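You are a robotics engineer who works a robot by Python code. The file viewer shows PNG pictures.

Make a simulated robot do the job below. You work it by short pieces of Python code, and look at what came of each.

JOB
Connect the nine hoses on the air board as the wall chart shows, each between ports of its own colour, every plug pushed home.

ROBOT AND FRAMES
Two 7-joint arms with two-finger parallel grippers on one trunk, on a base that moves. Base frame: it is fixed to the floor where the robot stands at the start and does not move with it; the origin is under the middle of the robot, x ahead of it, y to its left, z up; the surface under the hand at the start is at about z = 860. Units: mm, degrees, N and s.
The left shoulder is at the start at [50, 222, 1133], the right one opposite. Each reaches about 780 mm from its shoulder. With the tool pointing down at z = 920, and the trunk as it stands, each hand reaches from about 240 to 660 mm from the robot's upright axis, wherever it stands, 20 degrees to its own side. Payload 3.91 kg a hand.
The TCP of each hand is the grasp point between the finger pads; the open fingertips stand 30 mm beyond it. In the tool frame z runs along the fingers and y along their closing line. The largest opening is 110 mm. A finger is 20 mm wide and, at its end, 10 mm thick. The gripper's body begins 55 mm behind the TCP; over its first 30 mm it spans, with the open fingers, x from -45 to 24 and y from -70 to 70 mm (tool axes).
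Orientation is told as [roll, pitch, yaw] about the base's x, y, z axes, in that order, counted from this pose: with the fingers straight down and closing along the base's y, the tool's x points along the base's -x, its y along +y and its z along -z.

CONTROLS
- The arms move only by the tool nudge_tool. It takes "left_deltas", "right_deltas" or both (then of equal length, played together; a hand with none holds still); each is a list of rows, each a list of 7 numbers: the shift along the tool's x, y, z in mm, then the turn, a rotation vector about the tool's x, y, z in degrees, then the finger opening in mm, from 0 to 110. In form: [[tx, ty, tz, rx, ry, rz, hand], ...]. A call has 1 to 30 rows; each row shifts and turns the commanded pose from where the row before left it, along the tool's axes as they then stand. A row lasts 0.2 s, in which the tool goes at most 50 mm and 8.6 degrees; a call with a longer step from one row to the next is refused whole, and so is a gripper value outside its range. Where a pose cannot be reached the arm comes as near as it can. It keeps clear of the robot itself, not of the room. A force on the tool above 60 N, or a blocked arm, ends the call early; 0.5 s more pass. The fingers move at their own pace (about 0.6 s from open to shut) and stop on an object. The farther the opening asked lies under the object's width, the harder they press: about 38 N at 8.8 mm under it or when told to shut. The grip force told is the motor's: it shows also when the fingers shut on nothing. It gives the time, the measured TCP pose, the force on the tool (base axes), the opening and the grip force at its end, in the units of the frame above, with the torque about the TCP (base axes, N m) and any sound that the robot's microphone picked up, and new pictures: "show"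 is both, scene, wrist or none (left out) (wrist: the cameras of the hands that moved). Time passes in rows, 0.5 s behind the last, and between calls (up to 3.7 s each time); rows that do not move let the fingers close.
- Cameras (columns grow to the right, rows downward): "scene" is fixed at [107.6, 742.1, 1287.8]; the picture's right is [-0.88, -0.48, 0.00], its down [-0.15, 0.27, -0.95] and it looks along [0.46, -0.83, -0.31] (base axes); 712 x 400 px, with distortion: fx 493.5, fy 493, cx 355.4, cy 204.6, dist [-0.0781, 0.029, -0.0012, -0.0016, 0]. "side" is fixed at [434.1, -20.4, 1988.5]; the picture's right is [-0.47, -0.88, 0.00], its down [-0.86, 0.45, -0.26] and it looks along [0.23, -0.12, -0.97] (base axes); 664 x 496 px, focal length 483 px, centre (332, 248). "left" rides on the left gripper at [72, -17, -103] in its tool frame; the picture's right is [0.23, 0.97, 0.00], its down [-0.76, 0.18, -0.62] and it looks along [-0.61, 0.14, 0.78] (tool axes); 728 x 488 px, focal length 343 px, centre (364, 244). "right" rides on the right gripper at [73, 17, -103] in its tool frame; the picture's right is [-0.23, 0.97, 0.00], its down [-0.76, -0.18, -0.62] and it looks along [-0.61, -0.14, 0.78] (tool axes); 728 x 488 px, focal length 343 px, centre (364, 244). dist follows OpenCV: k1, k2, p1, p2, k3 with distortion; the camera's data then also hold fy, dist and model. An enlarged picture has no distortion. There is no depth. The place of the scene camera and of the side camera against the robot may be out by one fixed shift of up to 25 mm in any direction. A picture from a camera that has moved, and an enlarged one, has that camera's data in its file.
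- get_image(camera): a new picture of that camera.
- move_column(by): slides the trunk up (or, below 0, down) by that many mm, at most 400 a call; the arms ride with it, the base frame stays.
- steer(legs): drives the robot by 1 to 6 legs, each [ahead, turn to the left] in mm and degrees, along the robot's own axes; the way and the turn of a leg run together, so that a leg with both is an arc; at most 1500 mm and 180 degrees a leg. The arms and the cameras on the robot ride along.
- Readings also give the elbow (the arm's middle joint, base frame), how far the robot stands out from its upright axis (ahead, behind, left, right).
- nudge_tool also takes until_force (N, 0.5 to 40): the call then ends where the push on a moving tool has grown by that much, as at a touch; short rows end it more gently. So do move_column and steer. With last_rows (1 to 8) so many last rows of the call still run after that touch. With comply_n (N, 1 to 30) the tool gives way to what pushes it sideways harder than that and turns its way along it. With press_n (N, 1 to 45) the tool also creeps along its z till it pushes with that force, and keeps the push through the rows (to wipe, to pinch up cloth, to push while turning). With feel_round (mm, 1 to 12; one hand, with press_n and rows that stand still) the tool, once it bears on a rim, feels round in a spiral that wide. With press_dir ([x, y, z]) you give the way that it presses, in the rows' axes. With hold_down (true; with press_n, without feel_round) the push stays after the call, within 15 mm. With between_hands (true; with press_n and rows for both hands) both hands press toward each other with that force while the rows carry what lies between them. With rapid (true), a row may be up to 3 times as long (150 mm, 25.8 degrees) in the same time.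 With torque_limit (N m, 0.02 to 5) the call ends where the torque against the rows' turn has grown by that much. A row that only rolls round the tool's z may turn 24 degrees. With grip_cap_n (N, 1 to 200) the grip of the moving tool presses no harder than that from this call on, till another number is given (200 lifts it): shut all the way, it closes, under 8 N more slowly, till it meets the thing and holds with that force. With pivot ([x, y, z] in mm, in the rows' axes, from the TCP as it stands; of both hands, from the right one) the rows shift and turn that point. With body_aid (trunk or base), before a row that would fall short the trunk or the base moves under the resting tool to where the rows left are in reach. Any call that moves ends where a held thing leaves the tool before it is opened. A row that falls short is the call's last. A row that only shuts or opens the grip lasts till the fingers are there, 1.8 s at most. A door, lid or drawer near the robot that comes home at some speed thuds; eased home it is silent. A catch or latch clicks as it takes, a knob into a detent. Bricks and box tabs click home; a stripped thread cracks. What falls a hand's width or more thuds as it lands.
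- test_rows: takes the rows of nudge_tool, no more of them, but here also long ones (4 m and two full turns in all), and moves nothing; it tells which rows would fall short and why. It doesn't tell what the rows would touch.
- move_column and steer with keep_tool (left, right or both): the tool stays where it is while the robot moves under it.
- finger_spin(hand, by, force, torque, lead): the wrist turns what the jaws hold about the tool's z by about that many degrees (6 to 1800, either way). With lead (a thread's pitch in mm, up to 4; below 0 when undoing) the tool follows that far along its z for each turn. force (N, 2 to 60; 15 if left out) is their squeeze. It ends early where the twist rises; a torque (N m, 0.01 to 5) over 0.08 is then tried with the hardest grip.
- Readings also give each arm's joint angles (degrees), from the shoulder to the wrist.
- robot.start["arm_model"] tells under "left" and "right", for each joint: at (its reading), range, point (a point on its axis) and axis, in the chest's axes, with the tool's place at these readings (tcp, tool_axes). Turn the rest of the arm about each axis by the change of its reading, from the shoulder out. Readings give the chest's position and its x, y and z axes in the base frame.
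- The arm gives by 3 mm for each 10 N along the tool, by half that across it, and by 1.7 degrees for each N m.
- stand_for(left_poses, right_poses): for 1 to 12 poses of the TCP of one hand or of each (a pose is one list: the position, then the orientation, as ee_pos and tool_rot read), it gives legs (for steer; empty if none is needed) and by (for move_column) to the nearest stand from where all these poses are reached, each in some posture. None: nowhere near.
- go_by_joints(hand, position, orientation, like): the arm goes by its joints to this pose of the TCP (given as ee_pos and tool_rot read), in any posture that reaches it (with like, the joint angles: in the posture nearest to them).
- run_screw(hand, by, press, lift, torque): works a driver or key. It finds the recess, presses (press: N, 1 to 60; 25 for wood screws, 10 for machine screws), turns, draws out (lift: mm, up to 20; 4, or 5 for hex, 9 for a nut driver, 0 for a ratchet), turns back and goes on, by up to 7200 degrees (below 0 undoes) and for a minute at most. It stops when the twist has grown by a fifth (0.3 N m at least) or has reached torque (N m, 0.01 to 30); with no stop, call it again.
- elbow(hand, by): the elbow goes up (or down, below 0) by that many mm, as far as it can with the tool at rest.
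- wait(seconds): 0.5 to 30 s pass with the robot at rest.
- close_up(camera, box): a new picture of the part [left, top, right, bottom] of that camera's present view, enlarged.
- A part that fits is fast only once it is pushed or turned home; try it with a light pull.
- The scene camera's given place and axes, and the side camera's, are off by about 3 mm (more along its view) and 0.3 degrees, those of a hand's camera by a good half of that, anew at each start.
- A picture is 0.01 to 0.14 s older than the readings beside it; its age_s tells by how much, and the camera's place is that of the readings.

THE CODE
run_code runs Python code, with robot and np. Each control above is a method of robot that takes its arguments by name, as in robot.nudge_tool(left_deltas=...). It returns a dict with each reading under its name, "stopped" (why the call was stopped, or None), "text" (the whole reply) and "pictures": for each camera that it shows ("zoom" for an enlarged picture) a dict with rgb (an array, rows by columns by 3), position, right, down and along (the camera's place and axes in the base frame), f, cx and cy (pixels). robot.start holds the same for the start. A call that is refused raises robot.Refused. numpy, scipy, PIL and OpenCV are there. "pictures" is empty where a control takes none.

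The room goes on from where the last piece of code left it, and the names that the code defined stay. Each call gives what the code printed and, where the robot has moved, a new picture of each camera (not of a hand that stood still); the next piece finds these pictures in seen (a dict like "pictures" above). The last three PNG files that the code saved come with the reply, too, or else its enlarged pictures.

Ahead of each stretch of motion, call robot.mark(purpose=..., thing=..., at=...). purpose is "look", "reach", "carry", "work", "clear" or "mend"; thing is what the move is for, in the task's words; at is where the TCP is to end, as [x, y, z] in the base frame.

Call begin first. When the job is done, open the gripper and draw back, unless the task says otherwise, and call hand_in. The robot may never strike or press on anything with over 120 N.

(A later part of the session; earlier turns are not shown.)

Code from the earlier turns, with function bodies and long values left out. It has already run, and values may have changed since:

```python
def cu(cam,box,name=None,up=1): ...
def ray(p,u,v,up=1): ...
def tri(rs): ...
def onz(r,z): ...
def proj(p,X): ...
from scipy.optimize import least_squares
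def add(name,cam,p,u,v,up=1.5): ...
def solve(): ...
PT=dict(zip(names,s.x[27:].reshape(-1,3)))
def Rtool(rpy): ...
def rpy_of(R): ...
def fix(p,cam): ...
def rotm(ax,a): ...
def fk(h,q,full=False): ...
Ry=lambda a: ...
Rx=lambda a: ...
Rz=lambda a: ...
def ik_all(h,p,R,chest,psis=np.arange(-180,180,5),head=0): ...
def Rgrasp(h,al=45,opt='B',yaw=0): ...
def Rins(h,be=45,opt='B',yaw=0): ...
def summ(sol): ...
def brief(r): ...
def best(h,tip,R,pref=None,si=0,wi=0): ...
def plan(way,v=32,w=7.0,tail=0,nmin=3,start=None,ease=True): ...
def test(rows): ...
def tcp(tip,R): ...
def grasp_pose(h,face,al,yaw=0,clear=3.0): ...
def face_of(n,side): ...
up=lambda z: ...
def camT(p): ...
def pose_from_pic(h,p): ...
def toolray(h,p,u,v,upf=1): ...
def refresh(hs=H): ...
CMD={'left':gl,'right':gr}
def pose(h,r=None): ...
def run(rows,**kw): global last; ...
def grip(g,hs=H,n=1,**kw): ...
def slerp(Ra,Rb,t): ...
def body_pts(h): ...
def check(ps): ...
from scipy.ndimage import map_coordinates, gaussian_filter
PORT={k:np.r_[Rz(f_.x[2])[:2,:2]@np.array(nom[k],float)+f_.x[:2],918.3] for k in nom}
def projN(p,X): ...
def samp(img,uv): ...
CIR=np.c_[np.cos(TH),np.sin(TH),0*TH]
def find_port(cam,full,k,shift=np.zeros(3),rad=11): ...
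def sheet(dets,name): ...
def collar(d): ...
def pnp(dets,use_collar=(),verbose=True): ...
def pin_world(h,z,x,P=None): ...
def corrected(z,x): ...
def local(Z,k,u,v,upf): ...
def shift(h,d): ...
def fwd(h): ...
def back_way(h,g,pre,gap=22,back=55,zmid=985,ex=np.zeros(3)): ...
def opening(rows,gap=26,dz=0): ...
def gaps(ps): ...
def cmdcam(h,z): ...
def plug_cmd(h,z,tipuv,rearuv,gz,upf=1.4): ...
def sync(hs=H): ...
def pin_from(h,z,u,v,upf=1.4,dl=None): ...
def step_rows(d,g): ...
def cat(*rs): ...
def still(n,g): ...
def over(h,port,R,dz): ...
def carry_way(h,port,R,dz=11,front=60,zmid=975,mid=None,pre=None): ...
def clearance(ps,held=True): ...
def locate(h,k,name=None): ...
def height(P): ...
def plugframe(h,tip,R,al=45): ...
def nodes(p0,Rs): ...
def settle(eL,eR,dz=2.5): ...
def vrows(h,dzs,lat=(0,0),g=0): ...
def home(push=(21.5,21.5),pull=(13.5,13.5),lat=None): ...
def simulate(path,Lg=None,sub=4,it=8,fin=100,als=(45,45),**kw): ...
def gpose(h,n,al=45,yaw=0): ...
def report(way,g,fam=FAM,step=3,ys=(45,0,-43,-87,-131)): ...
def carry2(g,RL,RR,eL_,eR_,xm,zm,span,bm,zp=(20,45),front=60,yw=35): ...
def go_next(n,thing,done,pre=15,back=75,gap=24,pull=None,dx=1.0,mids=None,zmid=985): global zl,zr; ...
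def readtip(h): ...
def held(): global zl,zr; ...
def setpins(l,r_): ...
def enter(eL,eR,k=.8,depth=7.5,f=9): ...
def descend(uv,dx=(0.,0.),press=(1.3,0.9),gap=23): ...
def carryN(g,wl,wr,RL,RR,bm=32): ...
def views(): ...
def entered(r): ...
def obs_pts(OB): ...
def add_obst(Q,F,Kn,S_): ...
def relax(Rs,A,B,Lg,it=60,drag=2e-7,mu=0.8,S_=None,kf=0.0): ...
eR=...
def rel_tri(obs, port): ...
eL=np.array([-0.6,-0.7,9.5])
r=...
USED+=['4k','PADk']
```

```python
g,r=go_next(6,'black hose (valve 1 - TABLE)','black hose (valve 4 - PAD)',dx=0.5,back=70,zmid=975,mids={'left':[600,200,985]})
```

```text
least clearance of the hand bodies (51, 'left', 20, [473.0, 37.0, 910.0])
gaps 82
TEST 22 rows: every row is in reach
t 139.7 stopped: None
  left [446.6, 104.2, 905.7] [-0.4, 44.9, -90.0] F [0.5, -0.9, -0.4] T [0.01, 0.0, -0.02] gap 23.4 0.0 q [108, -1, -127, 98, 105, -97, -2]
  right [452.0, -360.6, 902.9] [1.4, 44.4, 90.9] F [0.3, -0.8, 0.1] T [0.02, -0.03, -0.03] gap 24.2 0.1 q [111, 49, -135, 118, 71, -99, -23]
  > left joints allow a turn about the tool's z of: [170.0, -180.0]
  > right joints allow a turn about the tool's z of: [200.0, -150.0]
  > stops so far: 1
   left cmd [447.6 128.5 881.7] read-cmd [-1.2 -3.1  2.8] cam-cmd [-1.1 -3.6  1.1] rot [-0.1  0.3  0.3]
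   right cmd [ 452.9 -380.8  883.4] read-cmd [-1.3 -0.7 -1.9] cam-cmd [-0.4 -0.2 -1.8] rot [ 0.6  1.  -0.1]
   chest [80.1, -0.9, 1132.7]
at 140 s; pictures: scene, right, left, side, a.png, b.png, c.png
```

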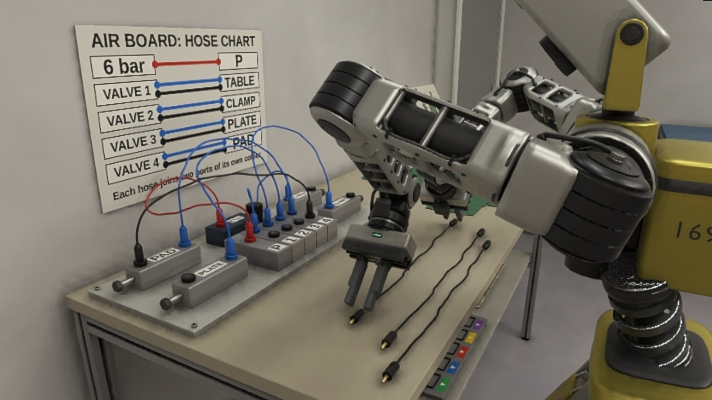

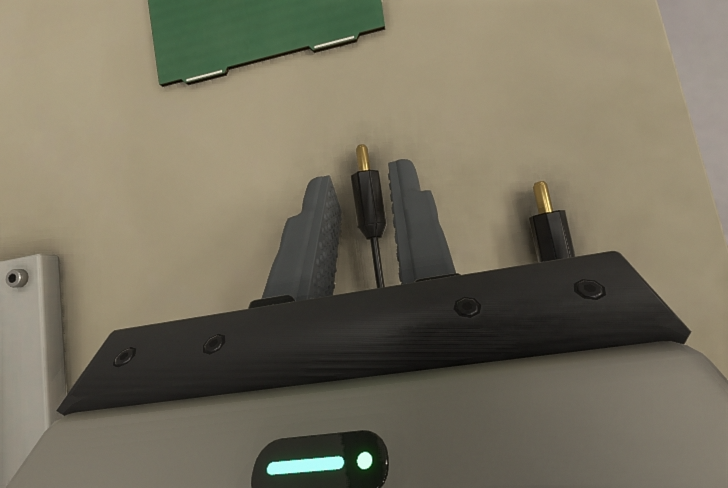

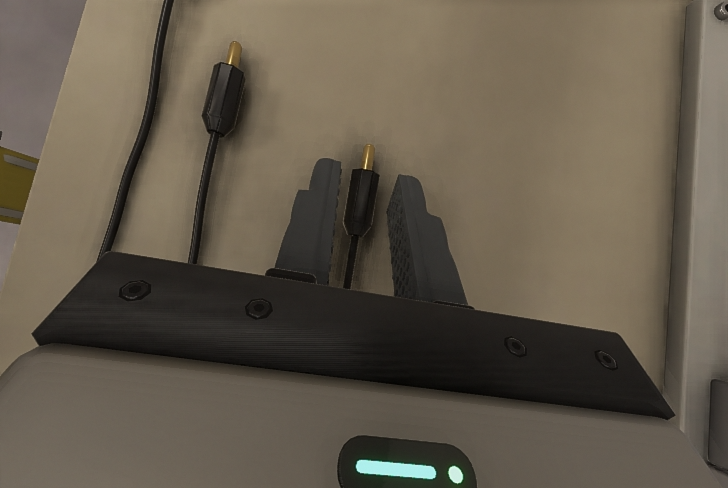

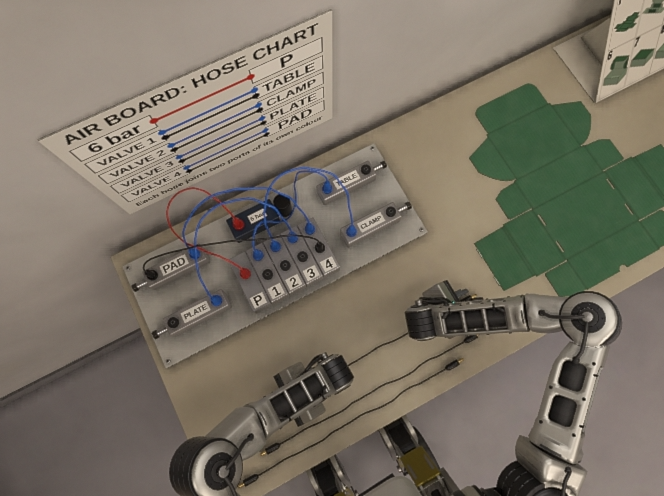

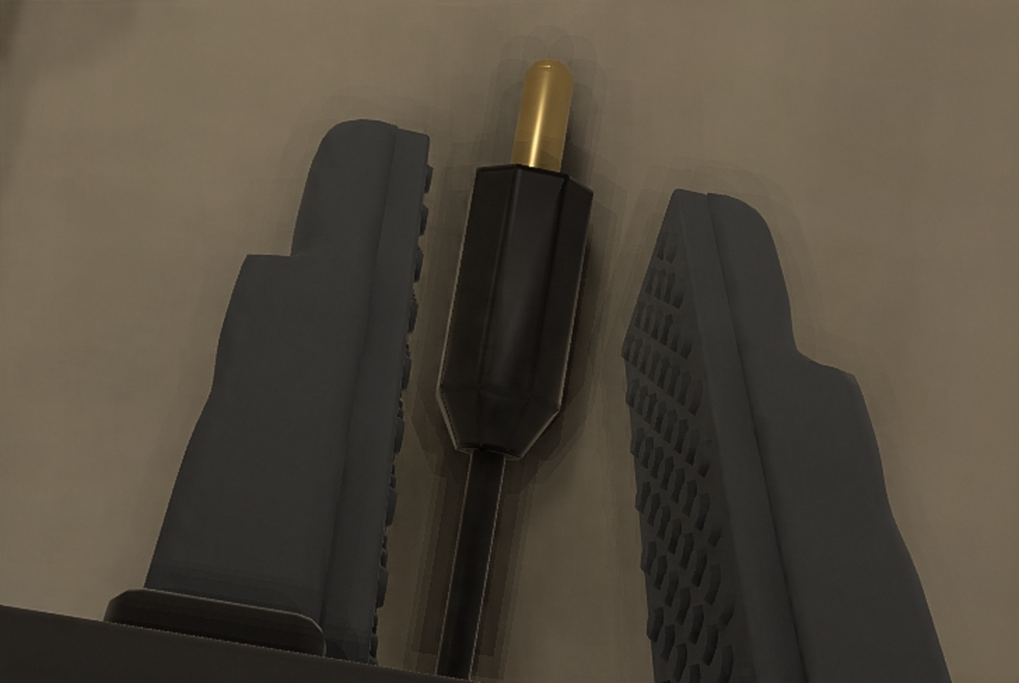

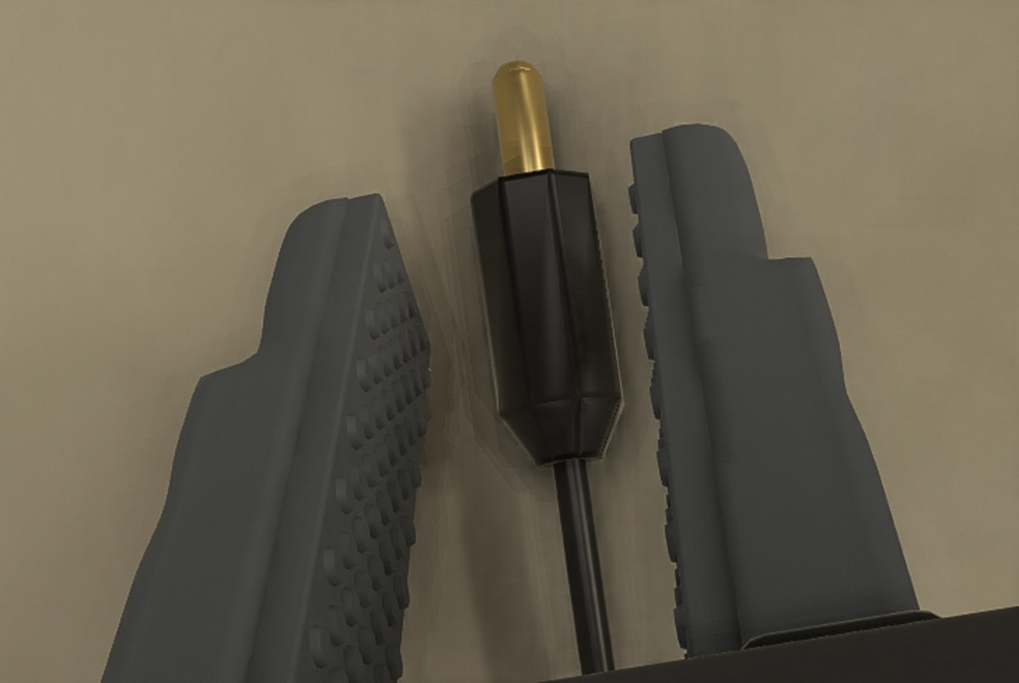

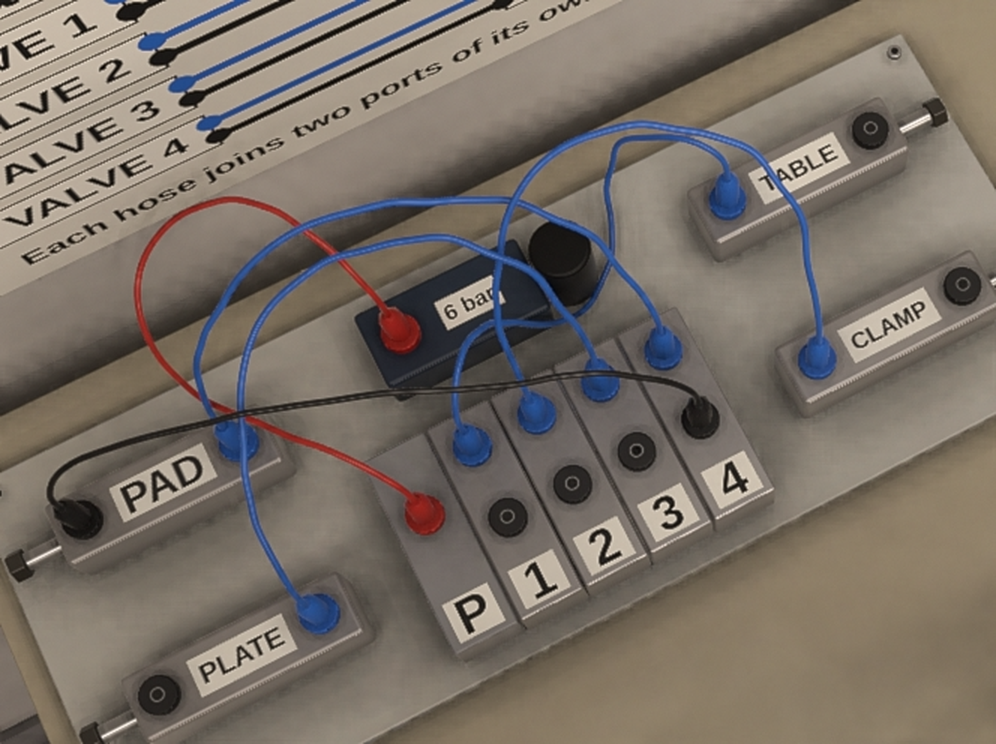

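```python
rows=descend({'left':((549,62),(487,452)),'right':((515,63),(570,460))},press=(1.5,0.5))
```

```text
left face [448.3 142.6 863.6] yaw 0.5 len 46.8
  -> [  0.8   1.9 -17.4]
right face [ 452.6 -394.3  867.3] yaw -1.7 len 47.1
  -> [ -0.1  -1.3 -14.8]
at 140 s; pictures: none, as the robot has not moved
```

```python
r=run(cat(rows,still(1,23),still(1,0))); held()
```

```text
t 141.4 stopped: None
  left [448.8, 108.2, 889.3] [-0.1, 45.1, -89.7] F [1.9, 0.5, 3.2] T [0.0, -0.06, -0.01] gap 12.6 38.1 q [106, -2, -129, 97, 103, -96, -2]
  right [452.5, -360.2, 888.5] [1.1, 44.5, 89.9] F [0.0, -1.3, 0.1] T [-0.02, -0.05, -0.01] gap 12.8 38.2 q [108, 48, -136, 116, 70, -98, -21]
  > left joints allow a turn about the tool's z of: [170.0, -180.0]
  > right joints allow a turn about the tool's z of: [200.0, -150.0]
  > stops so far: 1
   left cmd [448.4 130.4 864.3] read-cmd [ 0.2 -0.9  3.9] cam-cmd [ 0.8 -2.8  2.4] rot [0.1 0.1 0.1]
   right cmd [ 452.8 -382.1  868.5] read-cmd [-0.9  0.9 -1.4] cam-cmd [-0.6  2.5 -1.5] rot [0.5 0.8 0.2]
   chest [80.1, -1.0, 1132.7]
at 141 s; pictures: scene, right, left, side, a.png, b.png
```

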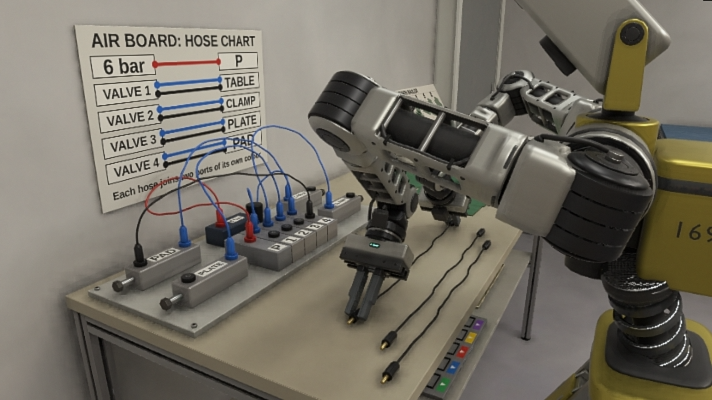

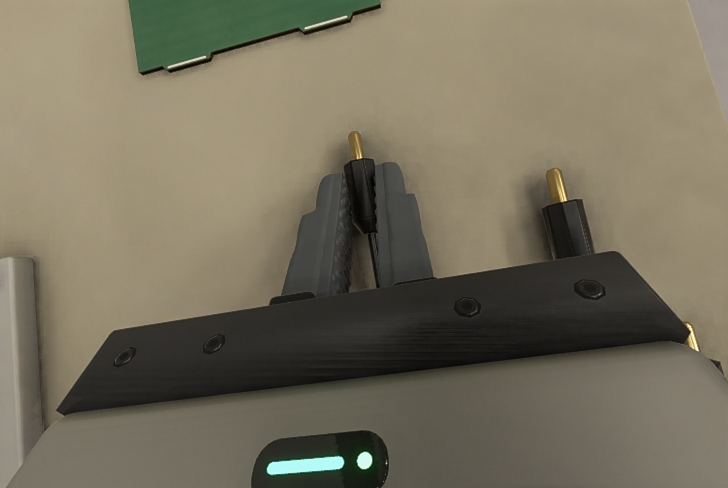

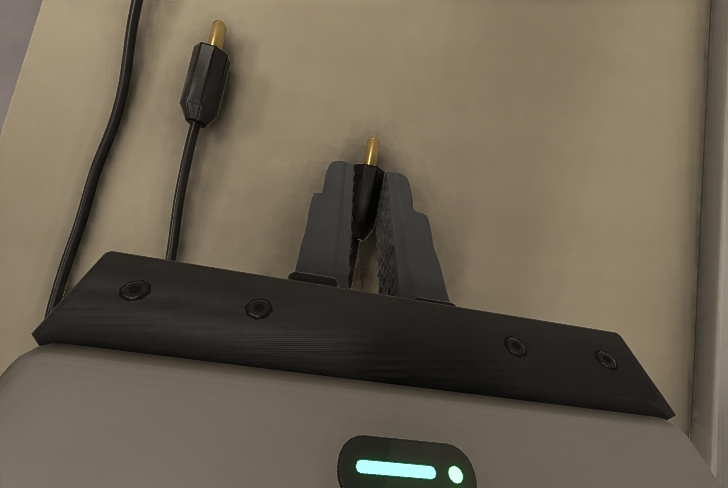

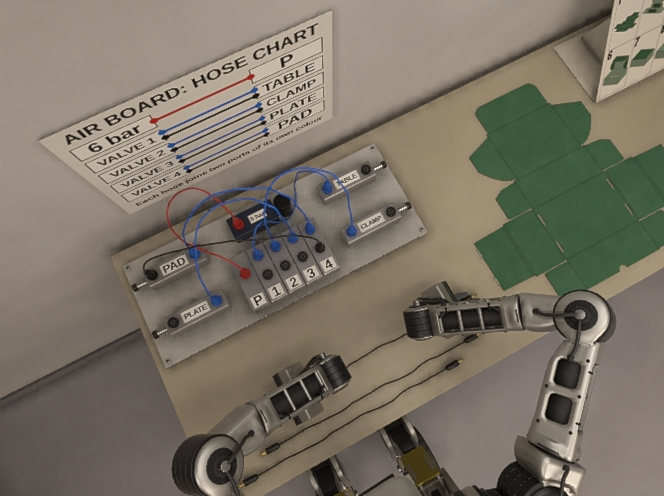

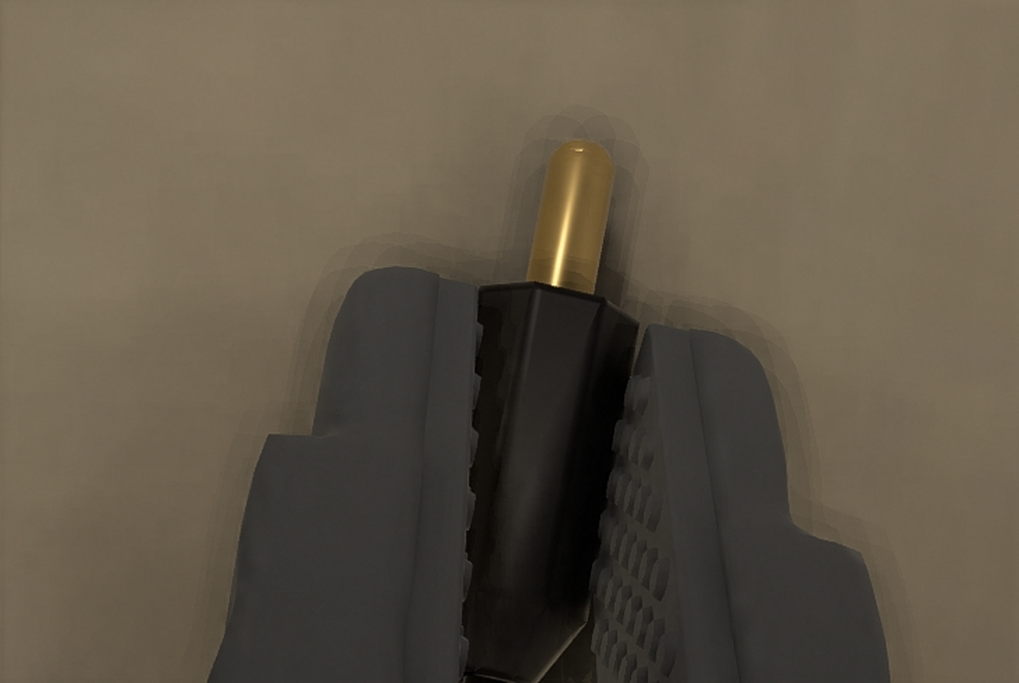

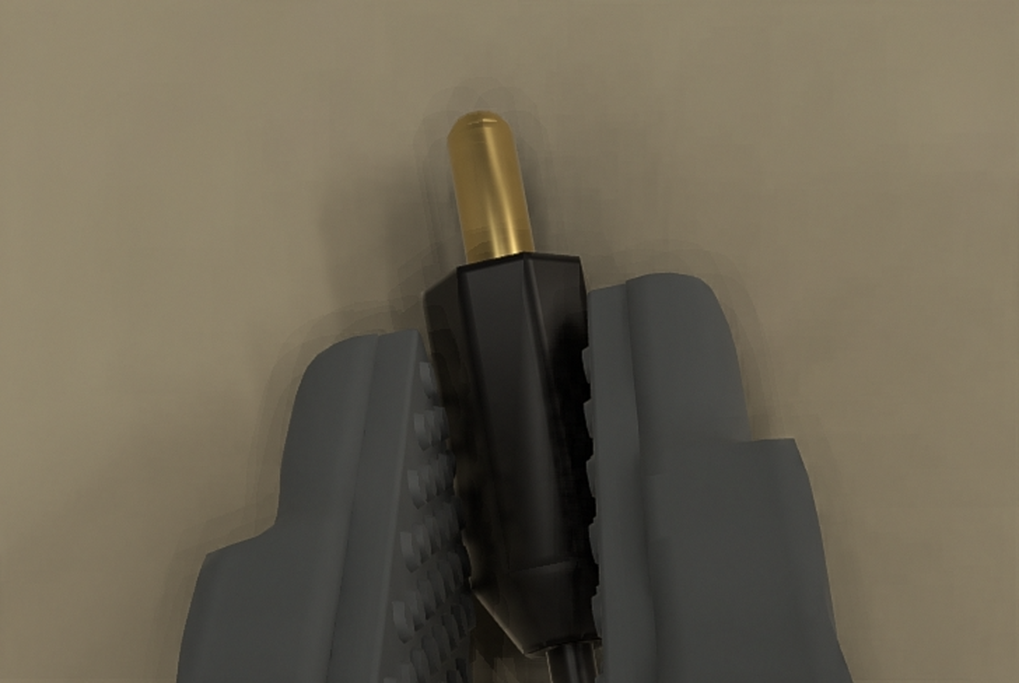

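```python
setpins((583,141),(478,113))
RL=Rins('left',45,'B',-5); RR=Rins('right',45,'B',0)
eL_,eR_=over('left','1k',RL,9),over('right','TABLEk',RR,9)
way=carryN(dict(CMD),[(535,30,1045),(645,6,1045),eL_],[(560,-322,1045),(755,-319,1050),eR_],RL,RR)
rows,ps=plan(way,w=7.6); clearance(ps); check(ps); test(rows)
for a,b in zip(ps['left'],ps['right']): print(a[0].round(),b[0].round())
```

```text
left [16.3  0.4 49.4] 25.25
right [18.8 -0.1 51.2] 28.22
least clearance of the hand bodies (47, 'left', 0, [427.0, 36.0, 906.0])
hand-hand min 91 ; span [506, 495, 482, 468, 452, 435, 418, 401, 386, 372, 361, 353, 346, 343, 342, 342, 342, 343, 342, 341, 340, 340, 339]
TEST 23 rows: every row is in reach
[448. 128. 876.] [ 453. -379.  880.]
[448. 122. 895.] [ 453. -373.  900.]
[449. 115. 914.] [ 453. -368.  918.]
[451. 107. 934.] [ 456. -361.  937.]
[457.  97. 953.] [ 462. -355.  956.]
[464.  87. 973.] [ 471. -349.  974.]
[474.  76. 991.] [ 482. -342.  992.]
[ 484.   65. 1008.] [ 495. -337. 1008.]
[ 496.   55. 1023.] [ 509. -331. 1022.]
[ 508.   45. 1034.] [ 525. -327. 1033.]
[ 521.   37. 1042.] [ 541. -324. 1041.]
[ 533.   31. 1045.] [ 558. -322. 1045.]
[ 552.   24. 1045.] [ 588. -321. 1047.]
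[ 570.   19. 1045.] [ 621. -321. 1048.]
[ 587.   16. 1045.] [ 653. -320. 1049.]
[ 603.   13. 1045.] [ 685. -320. 1049.]
[ 621.   10. 1045.] [ 717. -319. 1050.]
[ 641.    7. 1045.] [ 749. -319. 1050.]
[ 661.    4. 1033.] [ 777. -319. 1038.]
[ 676.    2. 1008.] [ 795. -318. 1013.]
[690.   1. 982.] [ 811. -318.  987.]
[703.  -1. 963.] [ 825. -318.  969.]
[709.  -1. 954.] [ 830. -318.  960.]
at 141 s; pictures: scene, side
```

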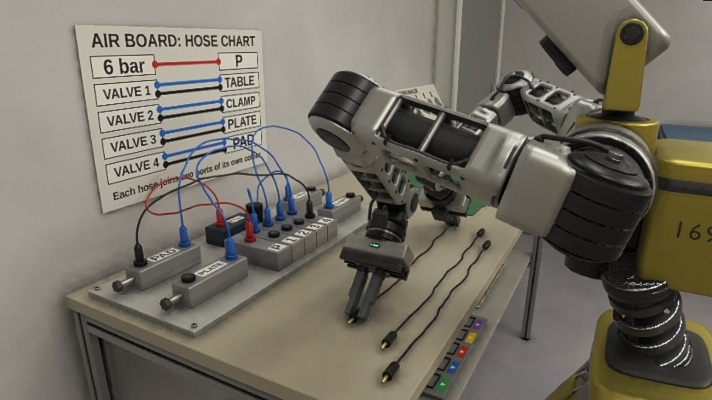

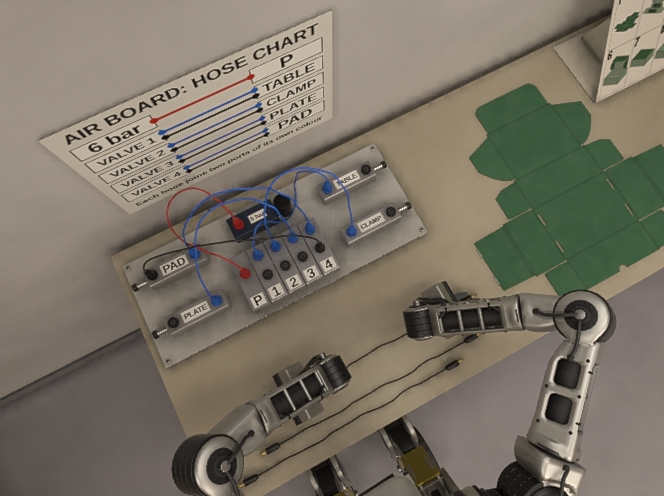

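```python
robot.mark(purpose='carry',thing='black hose (valve 1 - TABLE)',at=tcp(eL_,RL))
r=run(rows)
eL,ZL=locate('left','1k','a.png'); eR,ZR=locate('right','TABLEk','b.png'); views()
```

```text
t 146.5 stopped: None
  left [689.9, 1.1, 977.8] [0.2, -44.9, -5.0] F [0.1, -0.5, -0.8] T [0.01, 0.0, 0.01] gap 12.5 38.1 q [110, 6, -125, 80, 68, -49, 86]
  right [808.5, -319.8, 973.8] [0.4, -44.1, -0.3] F [-0.1, -0.2, 0.4] T [-0.01, 0.03, 0.02] gap 12.7 38.2 q [94, 32, -106, 45, 90, -39, 19]
  > left joints allow a turn about the tool's z of: [260.0, -150.0]
  > right joints allow a turn about the tool's z of: [150.0, -190.0]
  > stops so far: 1
   left cmd [709.1  -1.2 954.3] read-cmd [1.9 0.6 2.2] cam-cmd [ 2.3 -0.6  2. ] rot [0.1 0.1 0.1]
   right cmd [ 830.5 -318.2  959.7] read-cmd [-1.1 -1.5 -7.5] cam-cmd [-1.2 -1.7 -6.3] rot [ 0.3  0.9 -0. ]
   chest [80.9, 0.5, 1132.8]
   pnp dx [-3.83, 0.91, -0.89, 0.04, 0.05, 0.07] sd [0.42, 0.55, 0.54] n 3 cost 3.6 [('1k', np.float64(23.71))]
left 1k pin-port [1.18, -1.17, 11.89] used ['1k', '2k', '3k'] true-cmd [-1.2  0.5  1.1] tilt [0.  0.3]
   pnp dx [-5.12, 1.48, 0.35, 0.01, 0.03, 0.02] sd [0.82, 0.59, 0.65] n 1 cost 2.0 [('TABLEk', np.float64(23.94))]
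right TABLEk pin-port [-3.21, -0.87, 7.16] used ['TABLEk'] true-cmd [-6.4 -0.1 -6. ] tilt [-0.9  0.4]
at 147 s; pictures: scene, right, left, side, a.png, b.png, c.png
```

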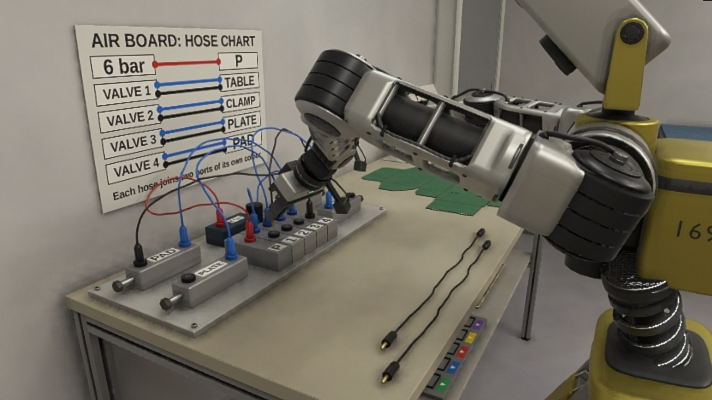

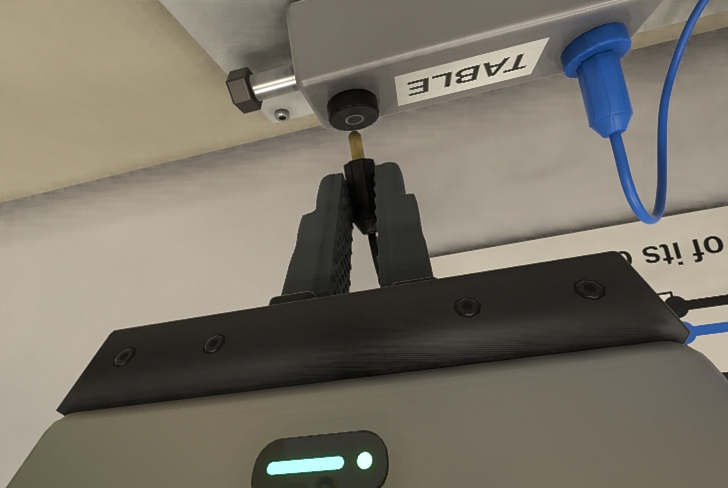

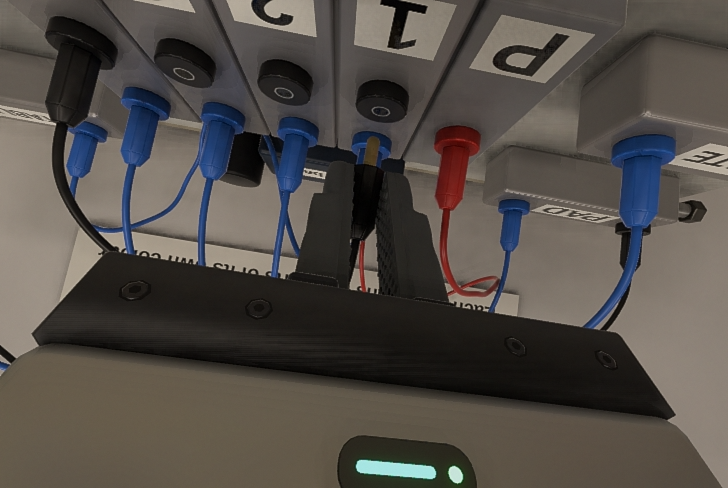

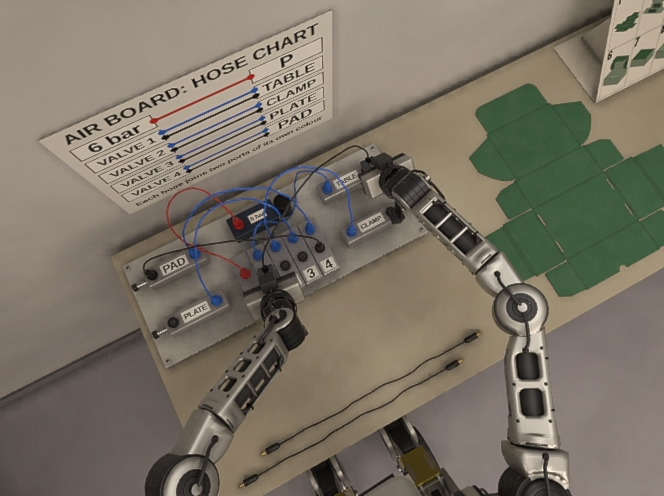

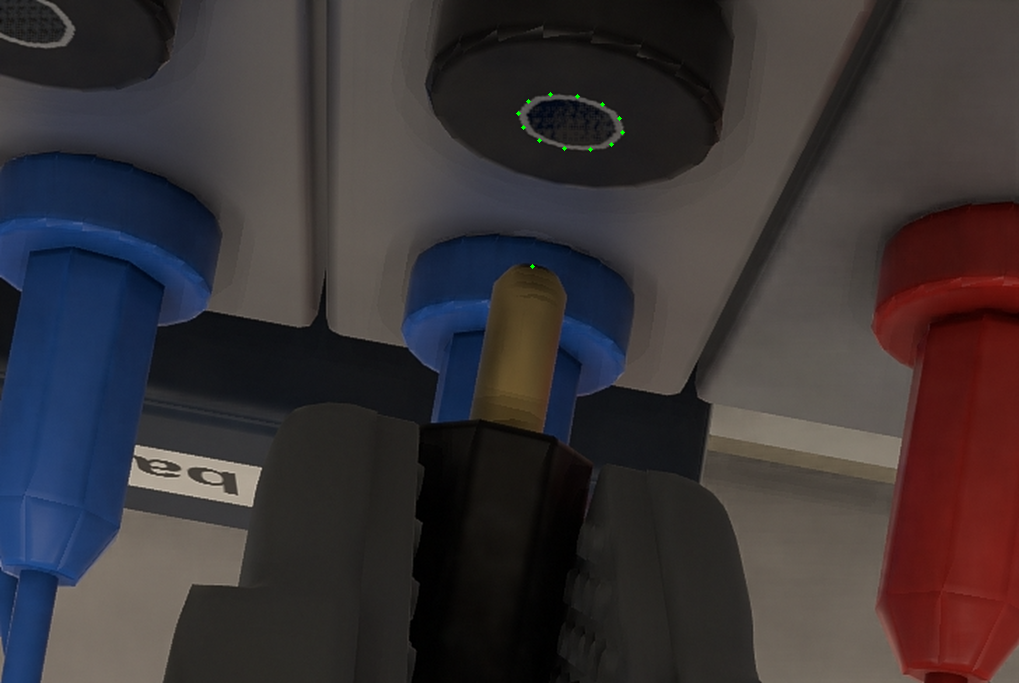

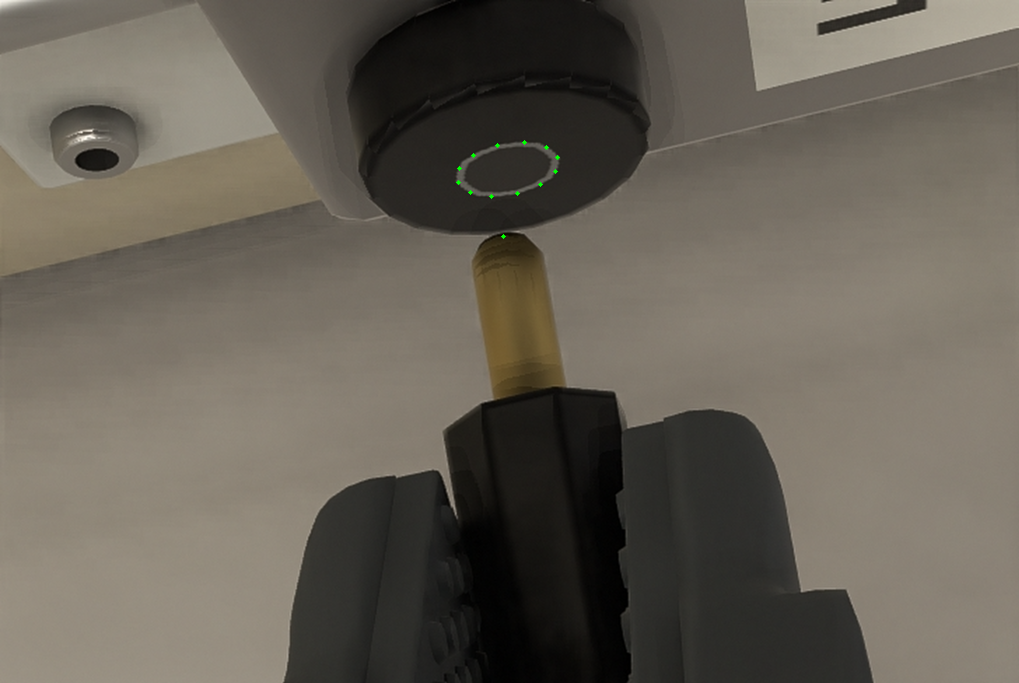

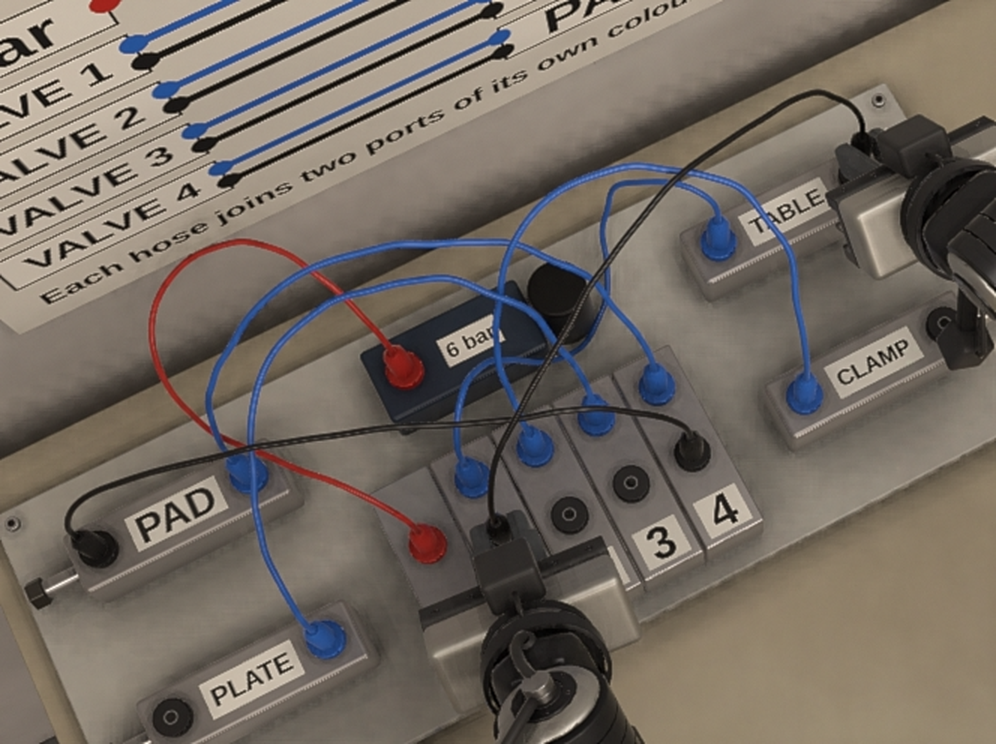

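```python
zb=cu('right',[520,10,700,150],'a.png',1.4)
zs=cu('side',[340,145,390,185],'b.png',1.5)
full=robot.get_image(camera='right')['pictures']['right']
dK=find_port('right',full,'TABLEk'); dK['col']=collar(dK); x=pnp([dK],['TABLEk'])
Zb=corrected(zb,x)
print(projN(Zb,PORT['TABLEb'])*1.4, projN(Zb,PORT['TABLEb']+up(33))*1.4)
```

```text
   pnp dx [-5.08, 1.48, 0.32, 0.01, 0.03, 0.02] sd [0.82, 0.59, 0.65] n 1 cost 2.0 [('TABLEk', np.float64(23.94))]
[419.7 253.6] [521.4 606. ]
at 147 s; pictures: a.png, b.png
```

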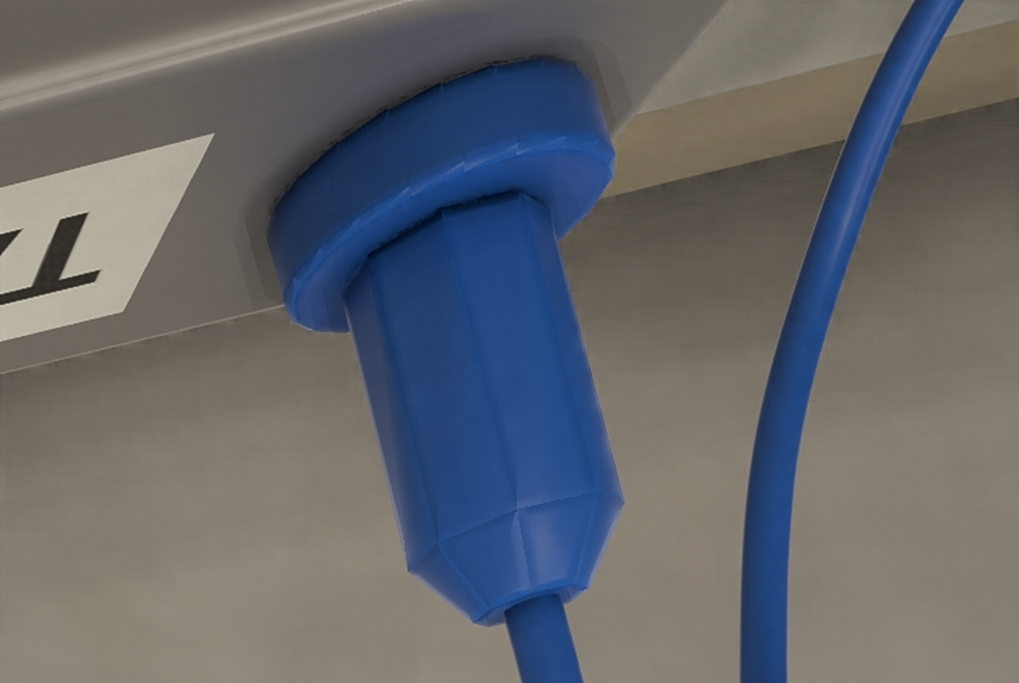

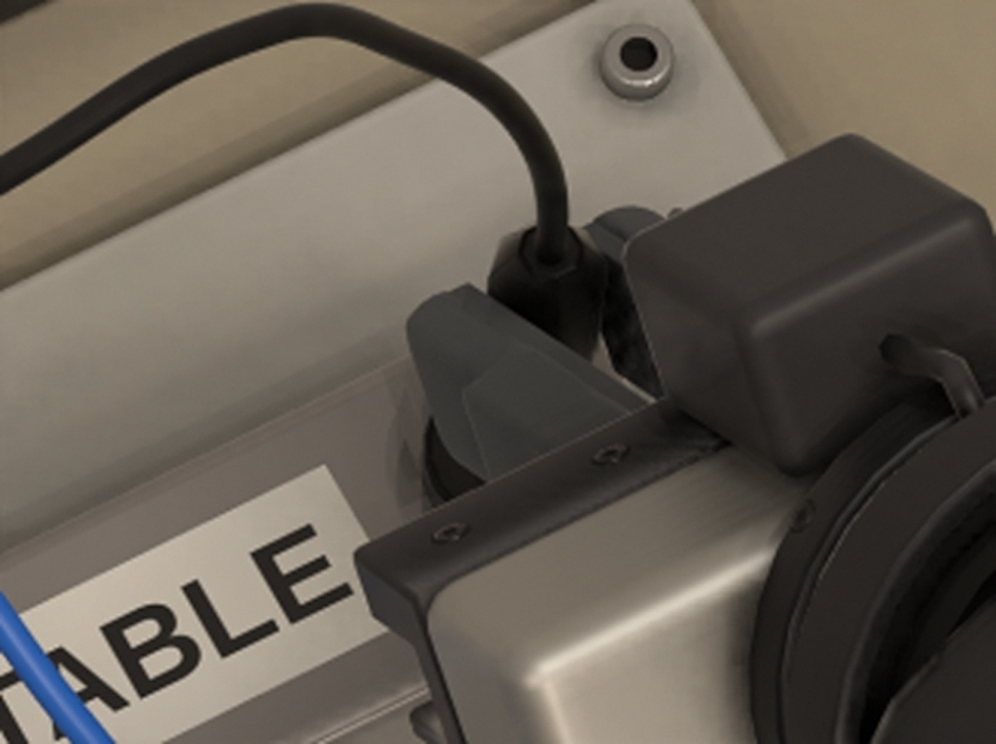

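```python
def seated(h,full,k,x):
    F=corrected(full,x); X=PORT[k]
    if (X-F['position'])@F['along']<60: return None
    pts=projN(F,np.r_[X+16*CIR,X+16*CIR-up(8)]); Hh,Ww=full['rgb'].shape[:2]
    if pts[:,0].min()<0 or pts[:,0].max()>Ww or pts[:,1].min()<-5 or pts[:,1].max()>235: return None
    c=projN(F,X); half=max(41,np.abs(pts-c).max()*1.3); x0,y0=np.clip(c[0]-half,0,Ww-2*half),np.clip(c[1]-half,0,Hh-2*half)
    z=cu(h,[int(x0),int(y0),int(x0+2*half),int(y0+2*half)]); Z=corrected(z,x)
    v=X-Z['position']; v[2]=0; v/=np.linalg.norm(v); s_=np.array([-v[1],v[0],0]); img=gaussian_filter(z['rgb'].astype(float),(.7,.7,0))
    t=np.arange(-18,18,.02); c_=samp(img,projN(Z,X+t[:,None,None]*s_+np.arange(-5,-1.9,.5)[None,:,None]*up(1))).mean(1)
    if k[-1]=='k': f=-c_.mean(1)
    elif k[-1]=='b': f=c_[:,2]-c_[:,0]
    else: f=c_[:,0]-c_[:,2]
    g=np.gradient(gaussian_filter(f,4)); n=int(23.8/.02); sc=np.array([g[max(i-12,0):i+12].max()-g[i+n-12:i+n+12].min() for i in range(12,len(t)-n-12)]); i=sc.argmax()+12
    def cen(j,sg):
        m=np.arange(max(j-35,0),min(j+35,len(t))); w=np.clip(sg*g[m]-.6*(sg*g[m]).max(),0,None); return (t[m]*w).sum()/w.sum()
    a,b=cen(i,1),cen(i+n,-1)
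    return dict(k=k,z=z,uv=projN(Z,X+(a+b)/2*s_+up(-3.5)),w=b-a,off=(a+b)/2)
def pnp2(dets,bear):
    c0=np.array(dets[0]['z']['position'],float)
    def res(x):
        r=[]
        for d in dets:
            q=corrected(d['z'],x); dist=np.linalg.norm(PORT[d['k']]-c0); r+=list((projN(q,PORT[d['k']])-d['uv'])/np.hypot(.7,0.08*q['f']/dist))
        for d in bear:
            o,dd=ray(corrected(d['z'],x),*d['uv']); dd=dd[:2]/np.linalg.norm(dd[:2]); e=PORT[d['k']][:2]-o[:2]; r.append((dd[0]*e[1]-dd[1]*e[0])/.2)
        return np.r_[r,(x[:3]-[-3,1,0])/3,x[3:]/0.2]
    s_=least_squares(res,np.zeros(6),loss='soft_l1',f_scale=2); C=np.linalg.inv(s_.jac.T@s_.jac)
    print('   pnp2',s_.x.round(2).tolist(),'sd',np.sqrt(np.diag(C))[:3].round(2).tolist(),'res',s_.fun[:-6].round(1).tolist()); return s_.x
def locate2(h,k,use):
    full=robot.get_image(camera=h)['pictures'][h]
    dets=[d for d in(find_port(h,full,kk) for kk in PORT if kk not in USED) if d and d['score']>30]
    for d in dets: d['col']=collar(d)
    x=pnp(dets,verbose=False); dets=[d for d in dets if np.linalg.norm(projN(corrected(d['z'],x),PORT[d['k']])-d['uv'])<3.5]
    for it in range(2):
        bear=[d for d in(seated(h,full,kk,x) for kk in use) if d]; x=pnp2(dets,bear)
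    print('   ',[d['k'] for d in dets],[(d['k'],round(float(d['w']),2),round(float(d['off']),2)) for d in bear])
    z=cu(h,[310,90,430,210] if h=='left' else [295,90,415,210]); e=pin_world(h,z,x)-PORT[k]; print(h,k,'pin-port',e.round(2).tolist()); return e
eR2=locate2('right','TABLEk',['TABLEb'])
eL2=locate2('left','1k',['P','PLATEb','2b','3b','4b','4k'])
```

```text
pnp2 [-2.19, 1.23, -1.29, 0.0, 0.01, -0.01] sd [0.51, 0.6, 0.57] res [0.0, -0.0, -0.1]
   pnp2 [-2.16, 1.23, -1.3, 0.0, 0.01, -0.01] sd [0.51, 0.6, 0.57] res [0.0, -0.0, -0.1]
    ['TABLEk'] [('TABLEb', 23.84, 0.02)]
right TABLEk pin-port [-0.22, -1.2, 5.56]
   pnp2 [-3.53, 1.42, -1.13, -0.04, 0.02, -0.1] sd [0.31, 0.29, 0.51] res [0.2, -0.1, 0.1, 0.1, 0.0, 0.0, -0.3, -0.1, 0.2, -0.3, 0.1, -0.3]
   pnp2 [-3.53, 1.43, -1.14, -0.04, 0.02, -0.11] sd [0.31, 0.29, 0.51] res [0.2, -0.1, 0.1, 0.1, 0.0, 0.0, -0.3, -0.1, 0.2, -0.3, 0.2, -0.3]
    ['1k', '2k', '3k'] [('P', 23.85, 0.09), ('PLATEb', 23.83, 0.05), ('2b', 23.85, -0.02), ('3b', 23.85, 0.07), ('4b', 23.84, -0.04), ('4k', 23.82, 0.05)]
left 1k pin-port [1.54, -1.2, 11.71]
at 147 s; pictures: 553_zoom.png, 554_zoom.png, 555_zoom.png
```

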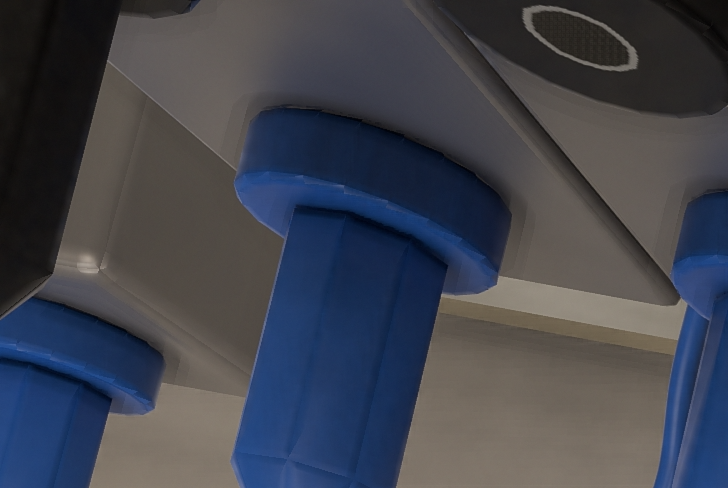

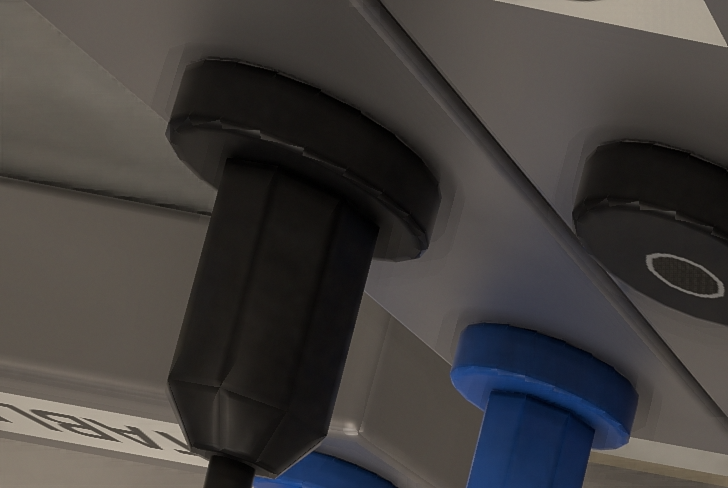

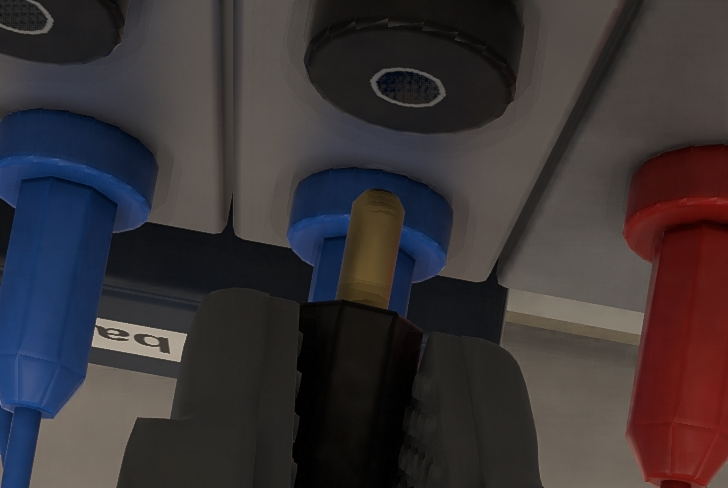

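```python
robot.mark(purpose='work',thing='black hose: plugs into valve 1 and TABLE',at=tcp(CMD['left'][0]-up(25),CMD['left'][1]))
r=enter(eL2,eR2,k=.78)
print(entered(r))
if entered(r): r=home((22.5,22),(15.5,16))
views()
```

```text
t 148.7 stopped: None
  left [689.0, 1.3, 959.3] [0.1, -45.2, -4.8] F [0.2, 0.9, 2.8] T [0.01, -0.17, 0.0] gap 12.5 38.5 q [108, 5, -125, 80, 64, -48, 89]
  right [809.9, -318.6, 963.2] [0.4, -44.4, -0.5] F [0.5, -1.6, 3.2] T [-0.05, -0.06, -0.02] gap 12.7 38.2 q [92, 31, -106, 45, 89, -38, 20]
  > left joints allow a turn about the tool's z of: [270.0, -150.0]
  > right joints allow a turn about the tool's z of: [150.0, -190.0]
  > stops so far: 1
   left cmd [707.9  -0.3 935.1] read-cmd [ 2.3 -0.2  3. ] cam-cmd [0.8 0.  4. ] rot [ 0.1 -0.2  0.3]
   right cmd [ 830.7 -317.3  946.7] read-cmd [ 0.2 -1.3 -4.9] cam-cmd [-0.1 -0.6 -3.4] rot [ 0.3  0.6 -0.2]
   chest [80.5, 0.6, 1132.8]
mean [1.64, 0.73, 3.42] [0.1, -1.07, 2.53]
True
t 151.6 stopped: None
  left [688.0, 1.1, 948.9] [-0.3, -45.1, -4.8] F [2.9, -0.4, 0.7] T [0.0, -0.17, 0.0] gap 12.5 37.9 q [106, 7, -122, 80, 61, -50, 89]
  right [809.4, -317.3, 953.1] [0.5, -44.0, -0.4] F [3.6, -0.6, -5.6] T [-0.04, -0.09, -0.03] gap 12.7 38.2 q [91, 31, -106, 45, 88, -38, 20]
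  > left joints allow a turn about the tool's z of: [270.0, -150.0]
  > right joints allow a turn about the tool's z of: [150.0, -190.0]
  > heard: snap, snap
  > stops so far: 1
   left cmd [708.2  -0.1 928.1] read-cmd [ 0.9 -0.7 -0.4] cam-cmd [ 2.8 -0.5  0.2] rot [-0.2 -0.1 -0. ]
   right cmd [ 830.7 -317.5  940.7] read-cmd [-0.4  0.3 -9.1] cam-cmd [ 0.3 -2.1 -8.4] rot [ 0.4  1.  -0. ]
   chest [81.3, 0.1, 1133.1]
mean [2.62, -0.15, 0.89] [2.69, -1.18, -5.56]
at 152 s; pictures: scene, right, left, side, a.png, b.png, c.png
```

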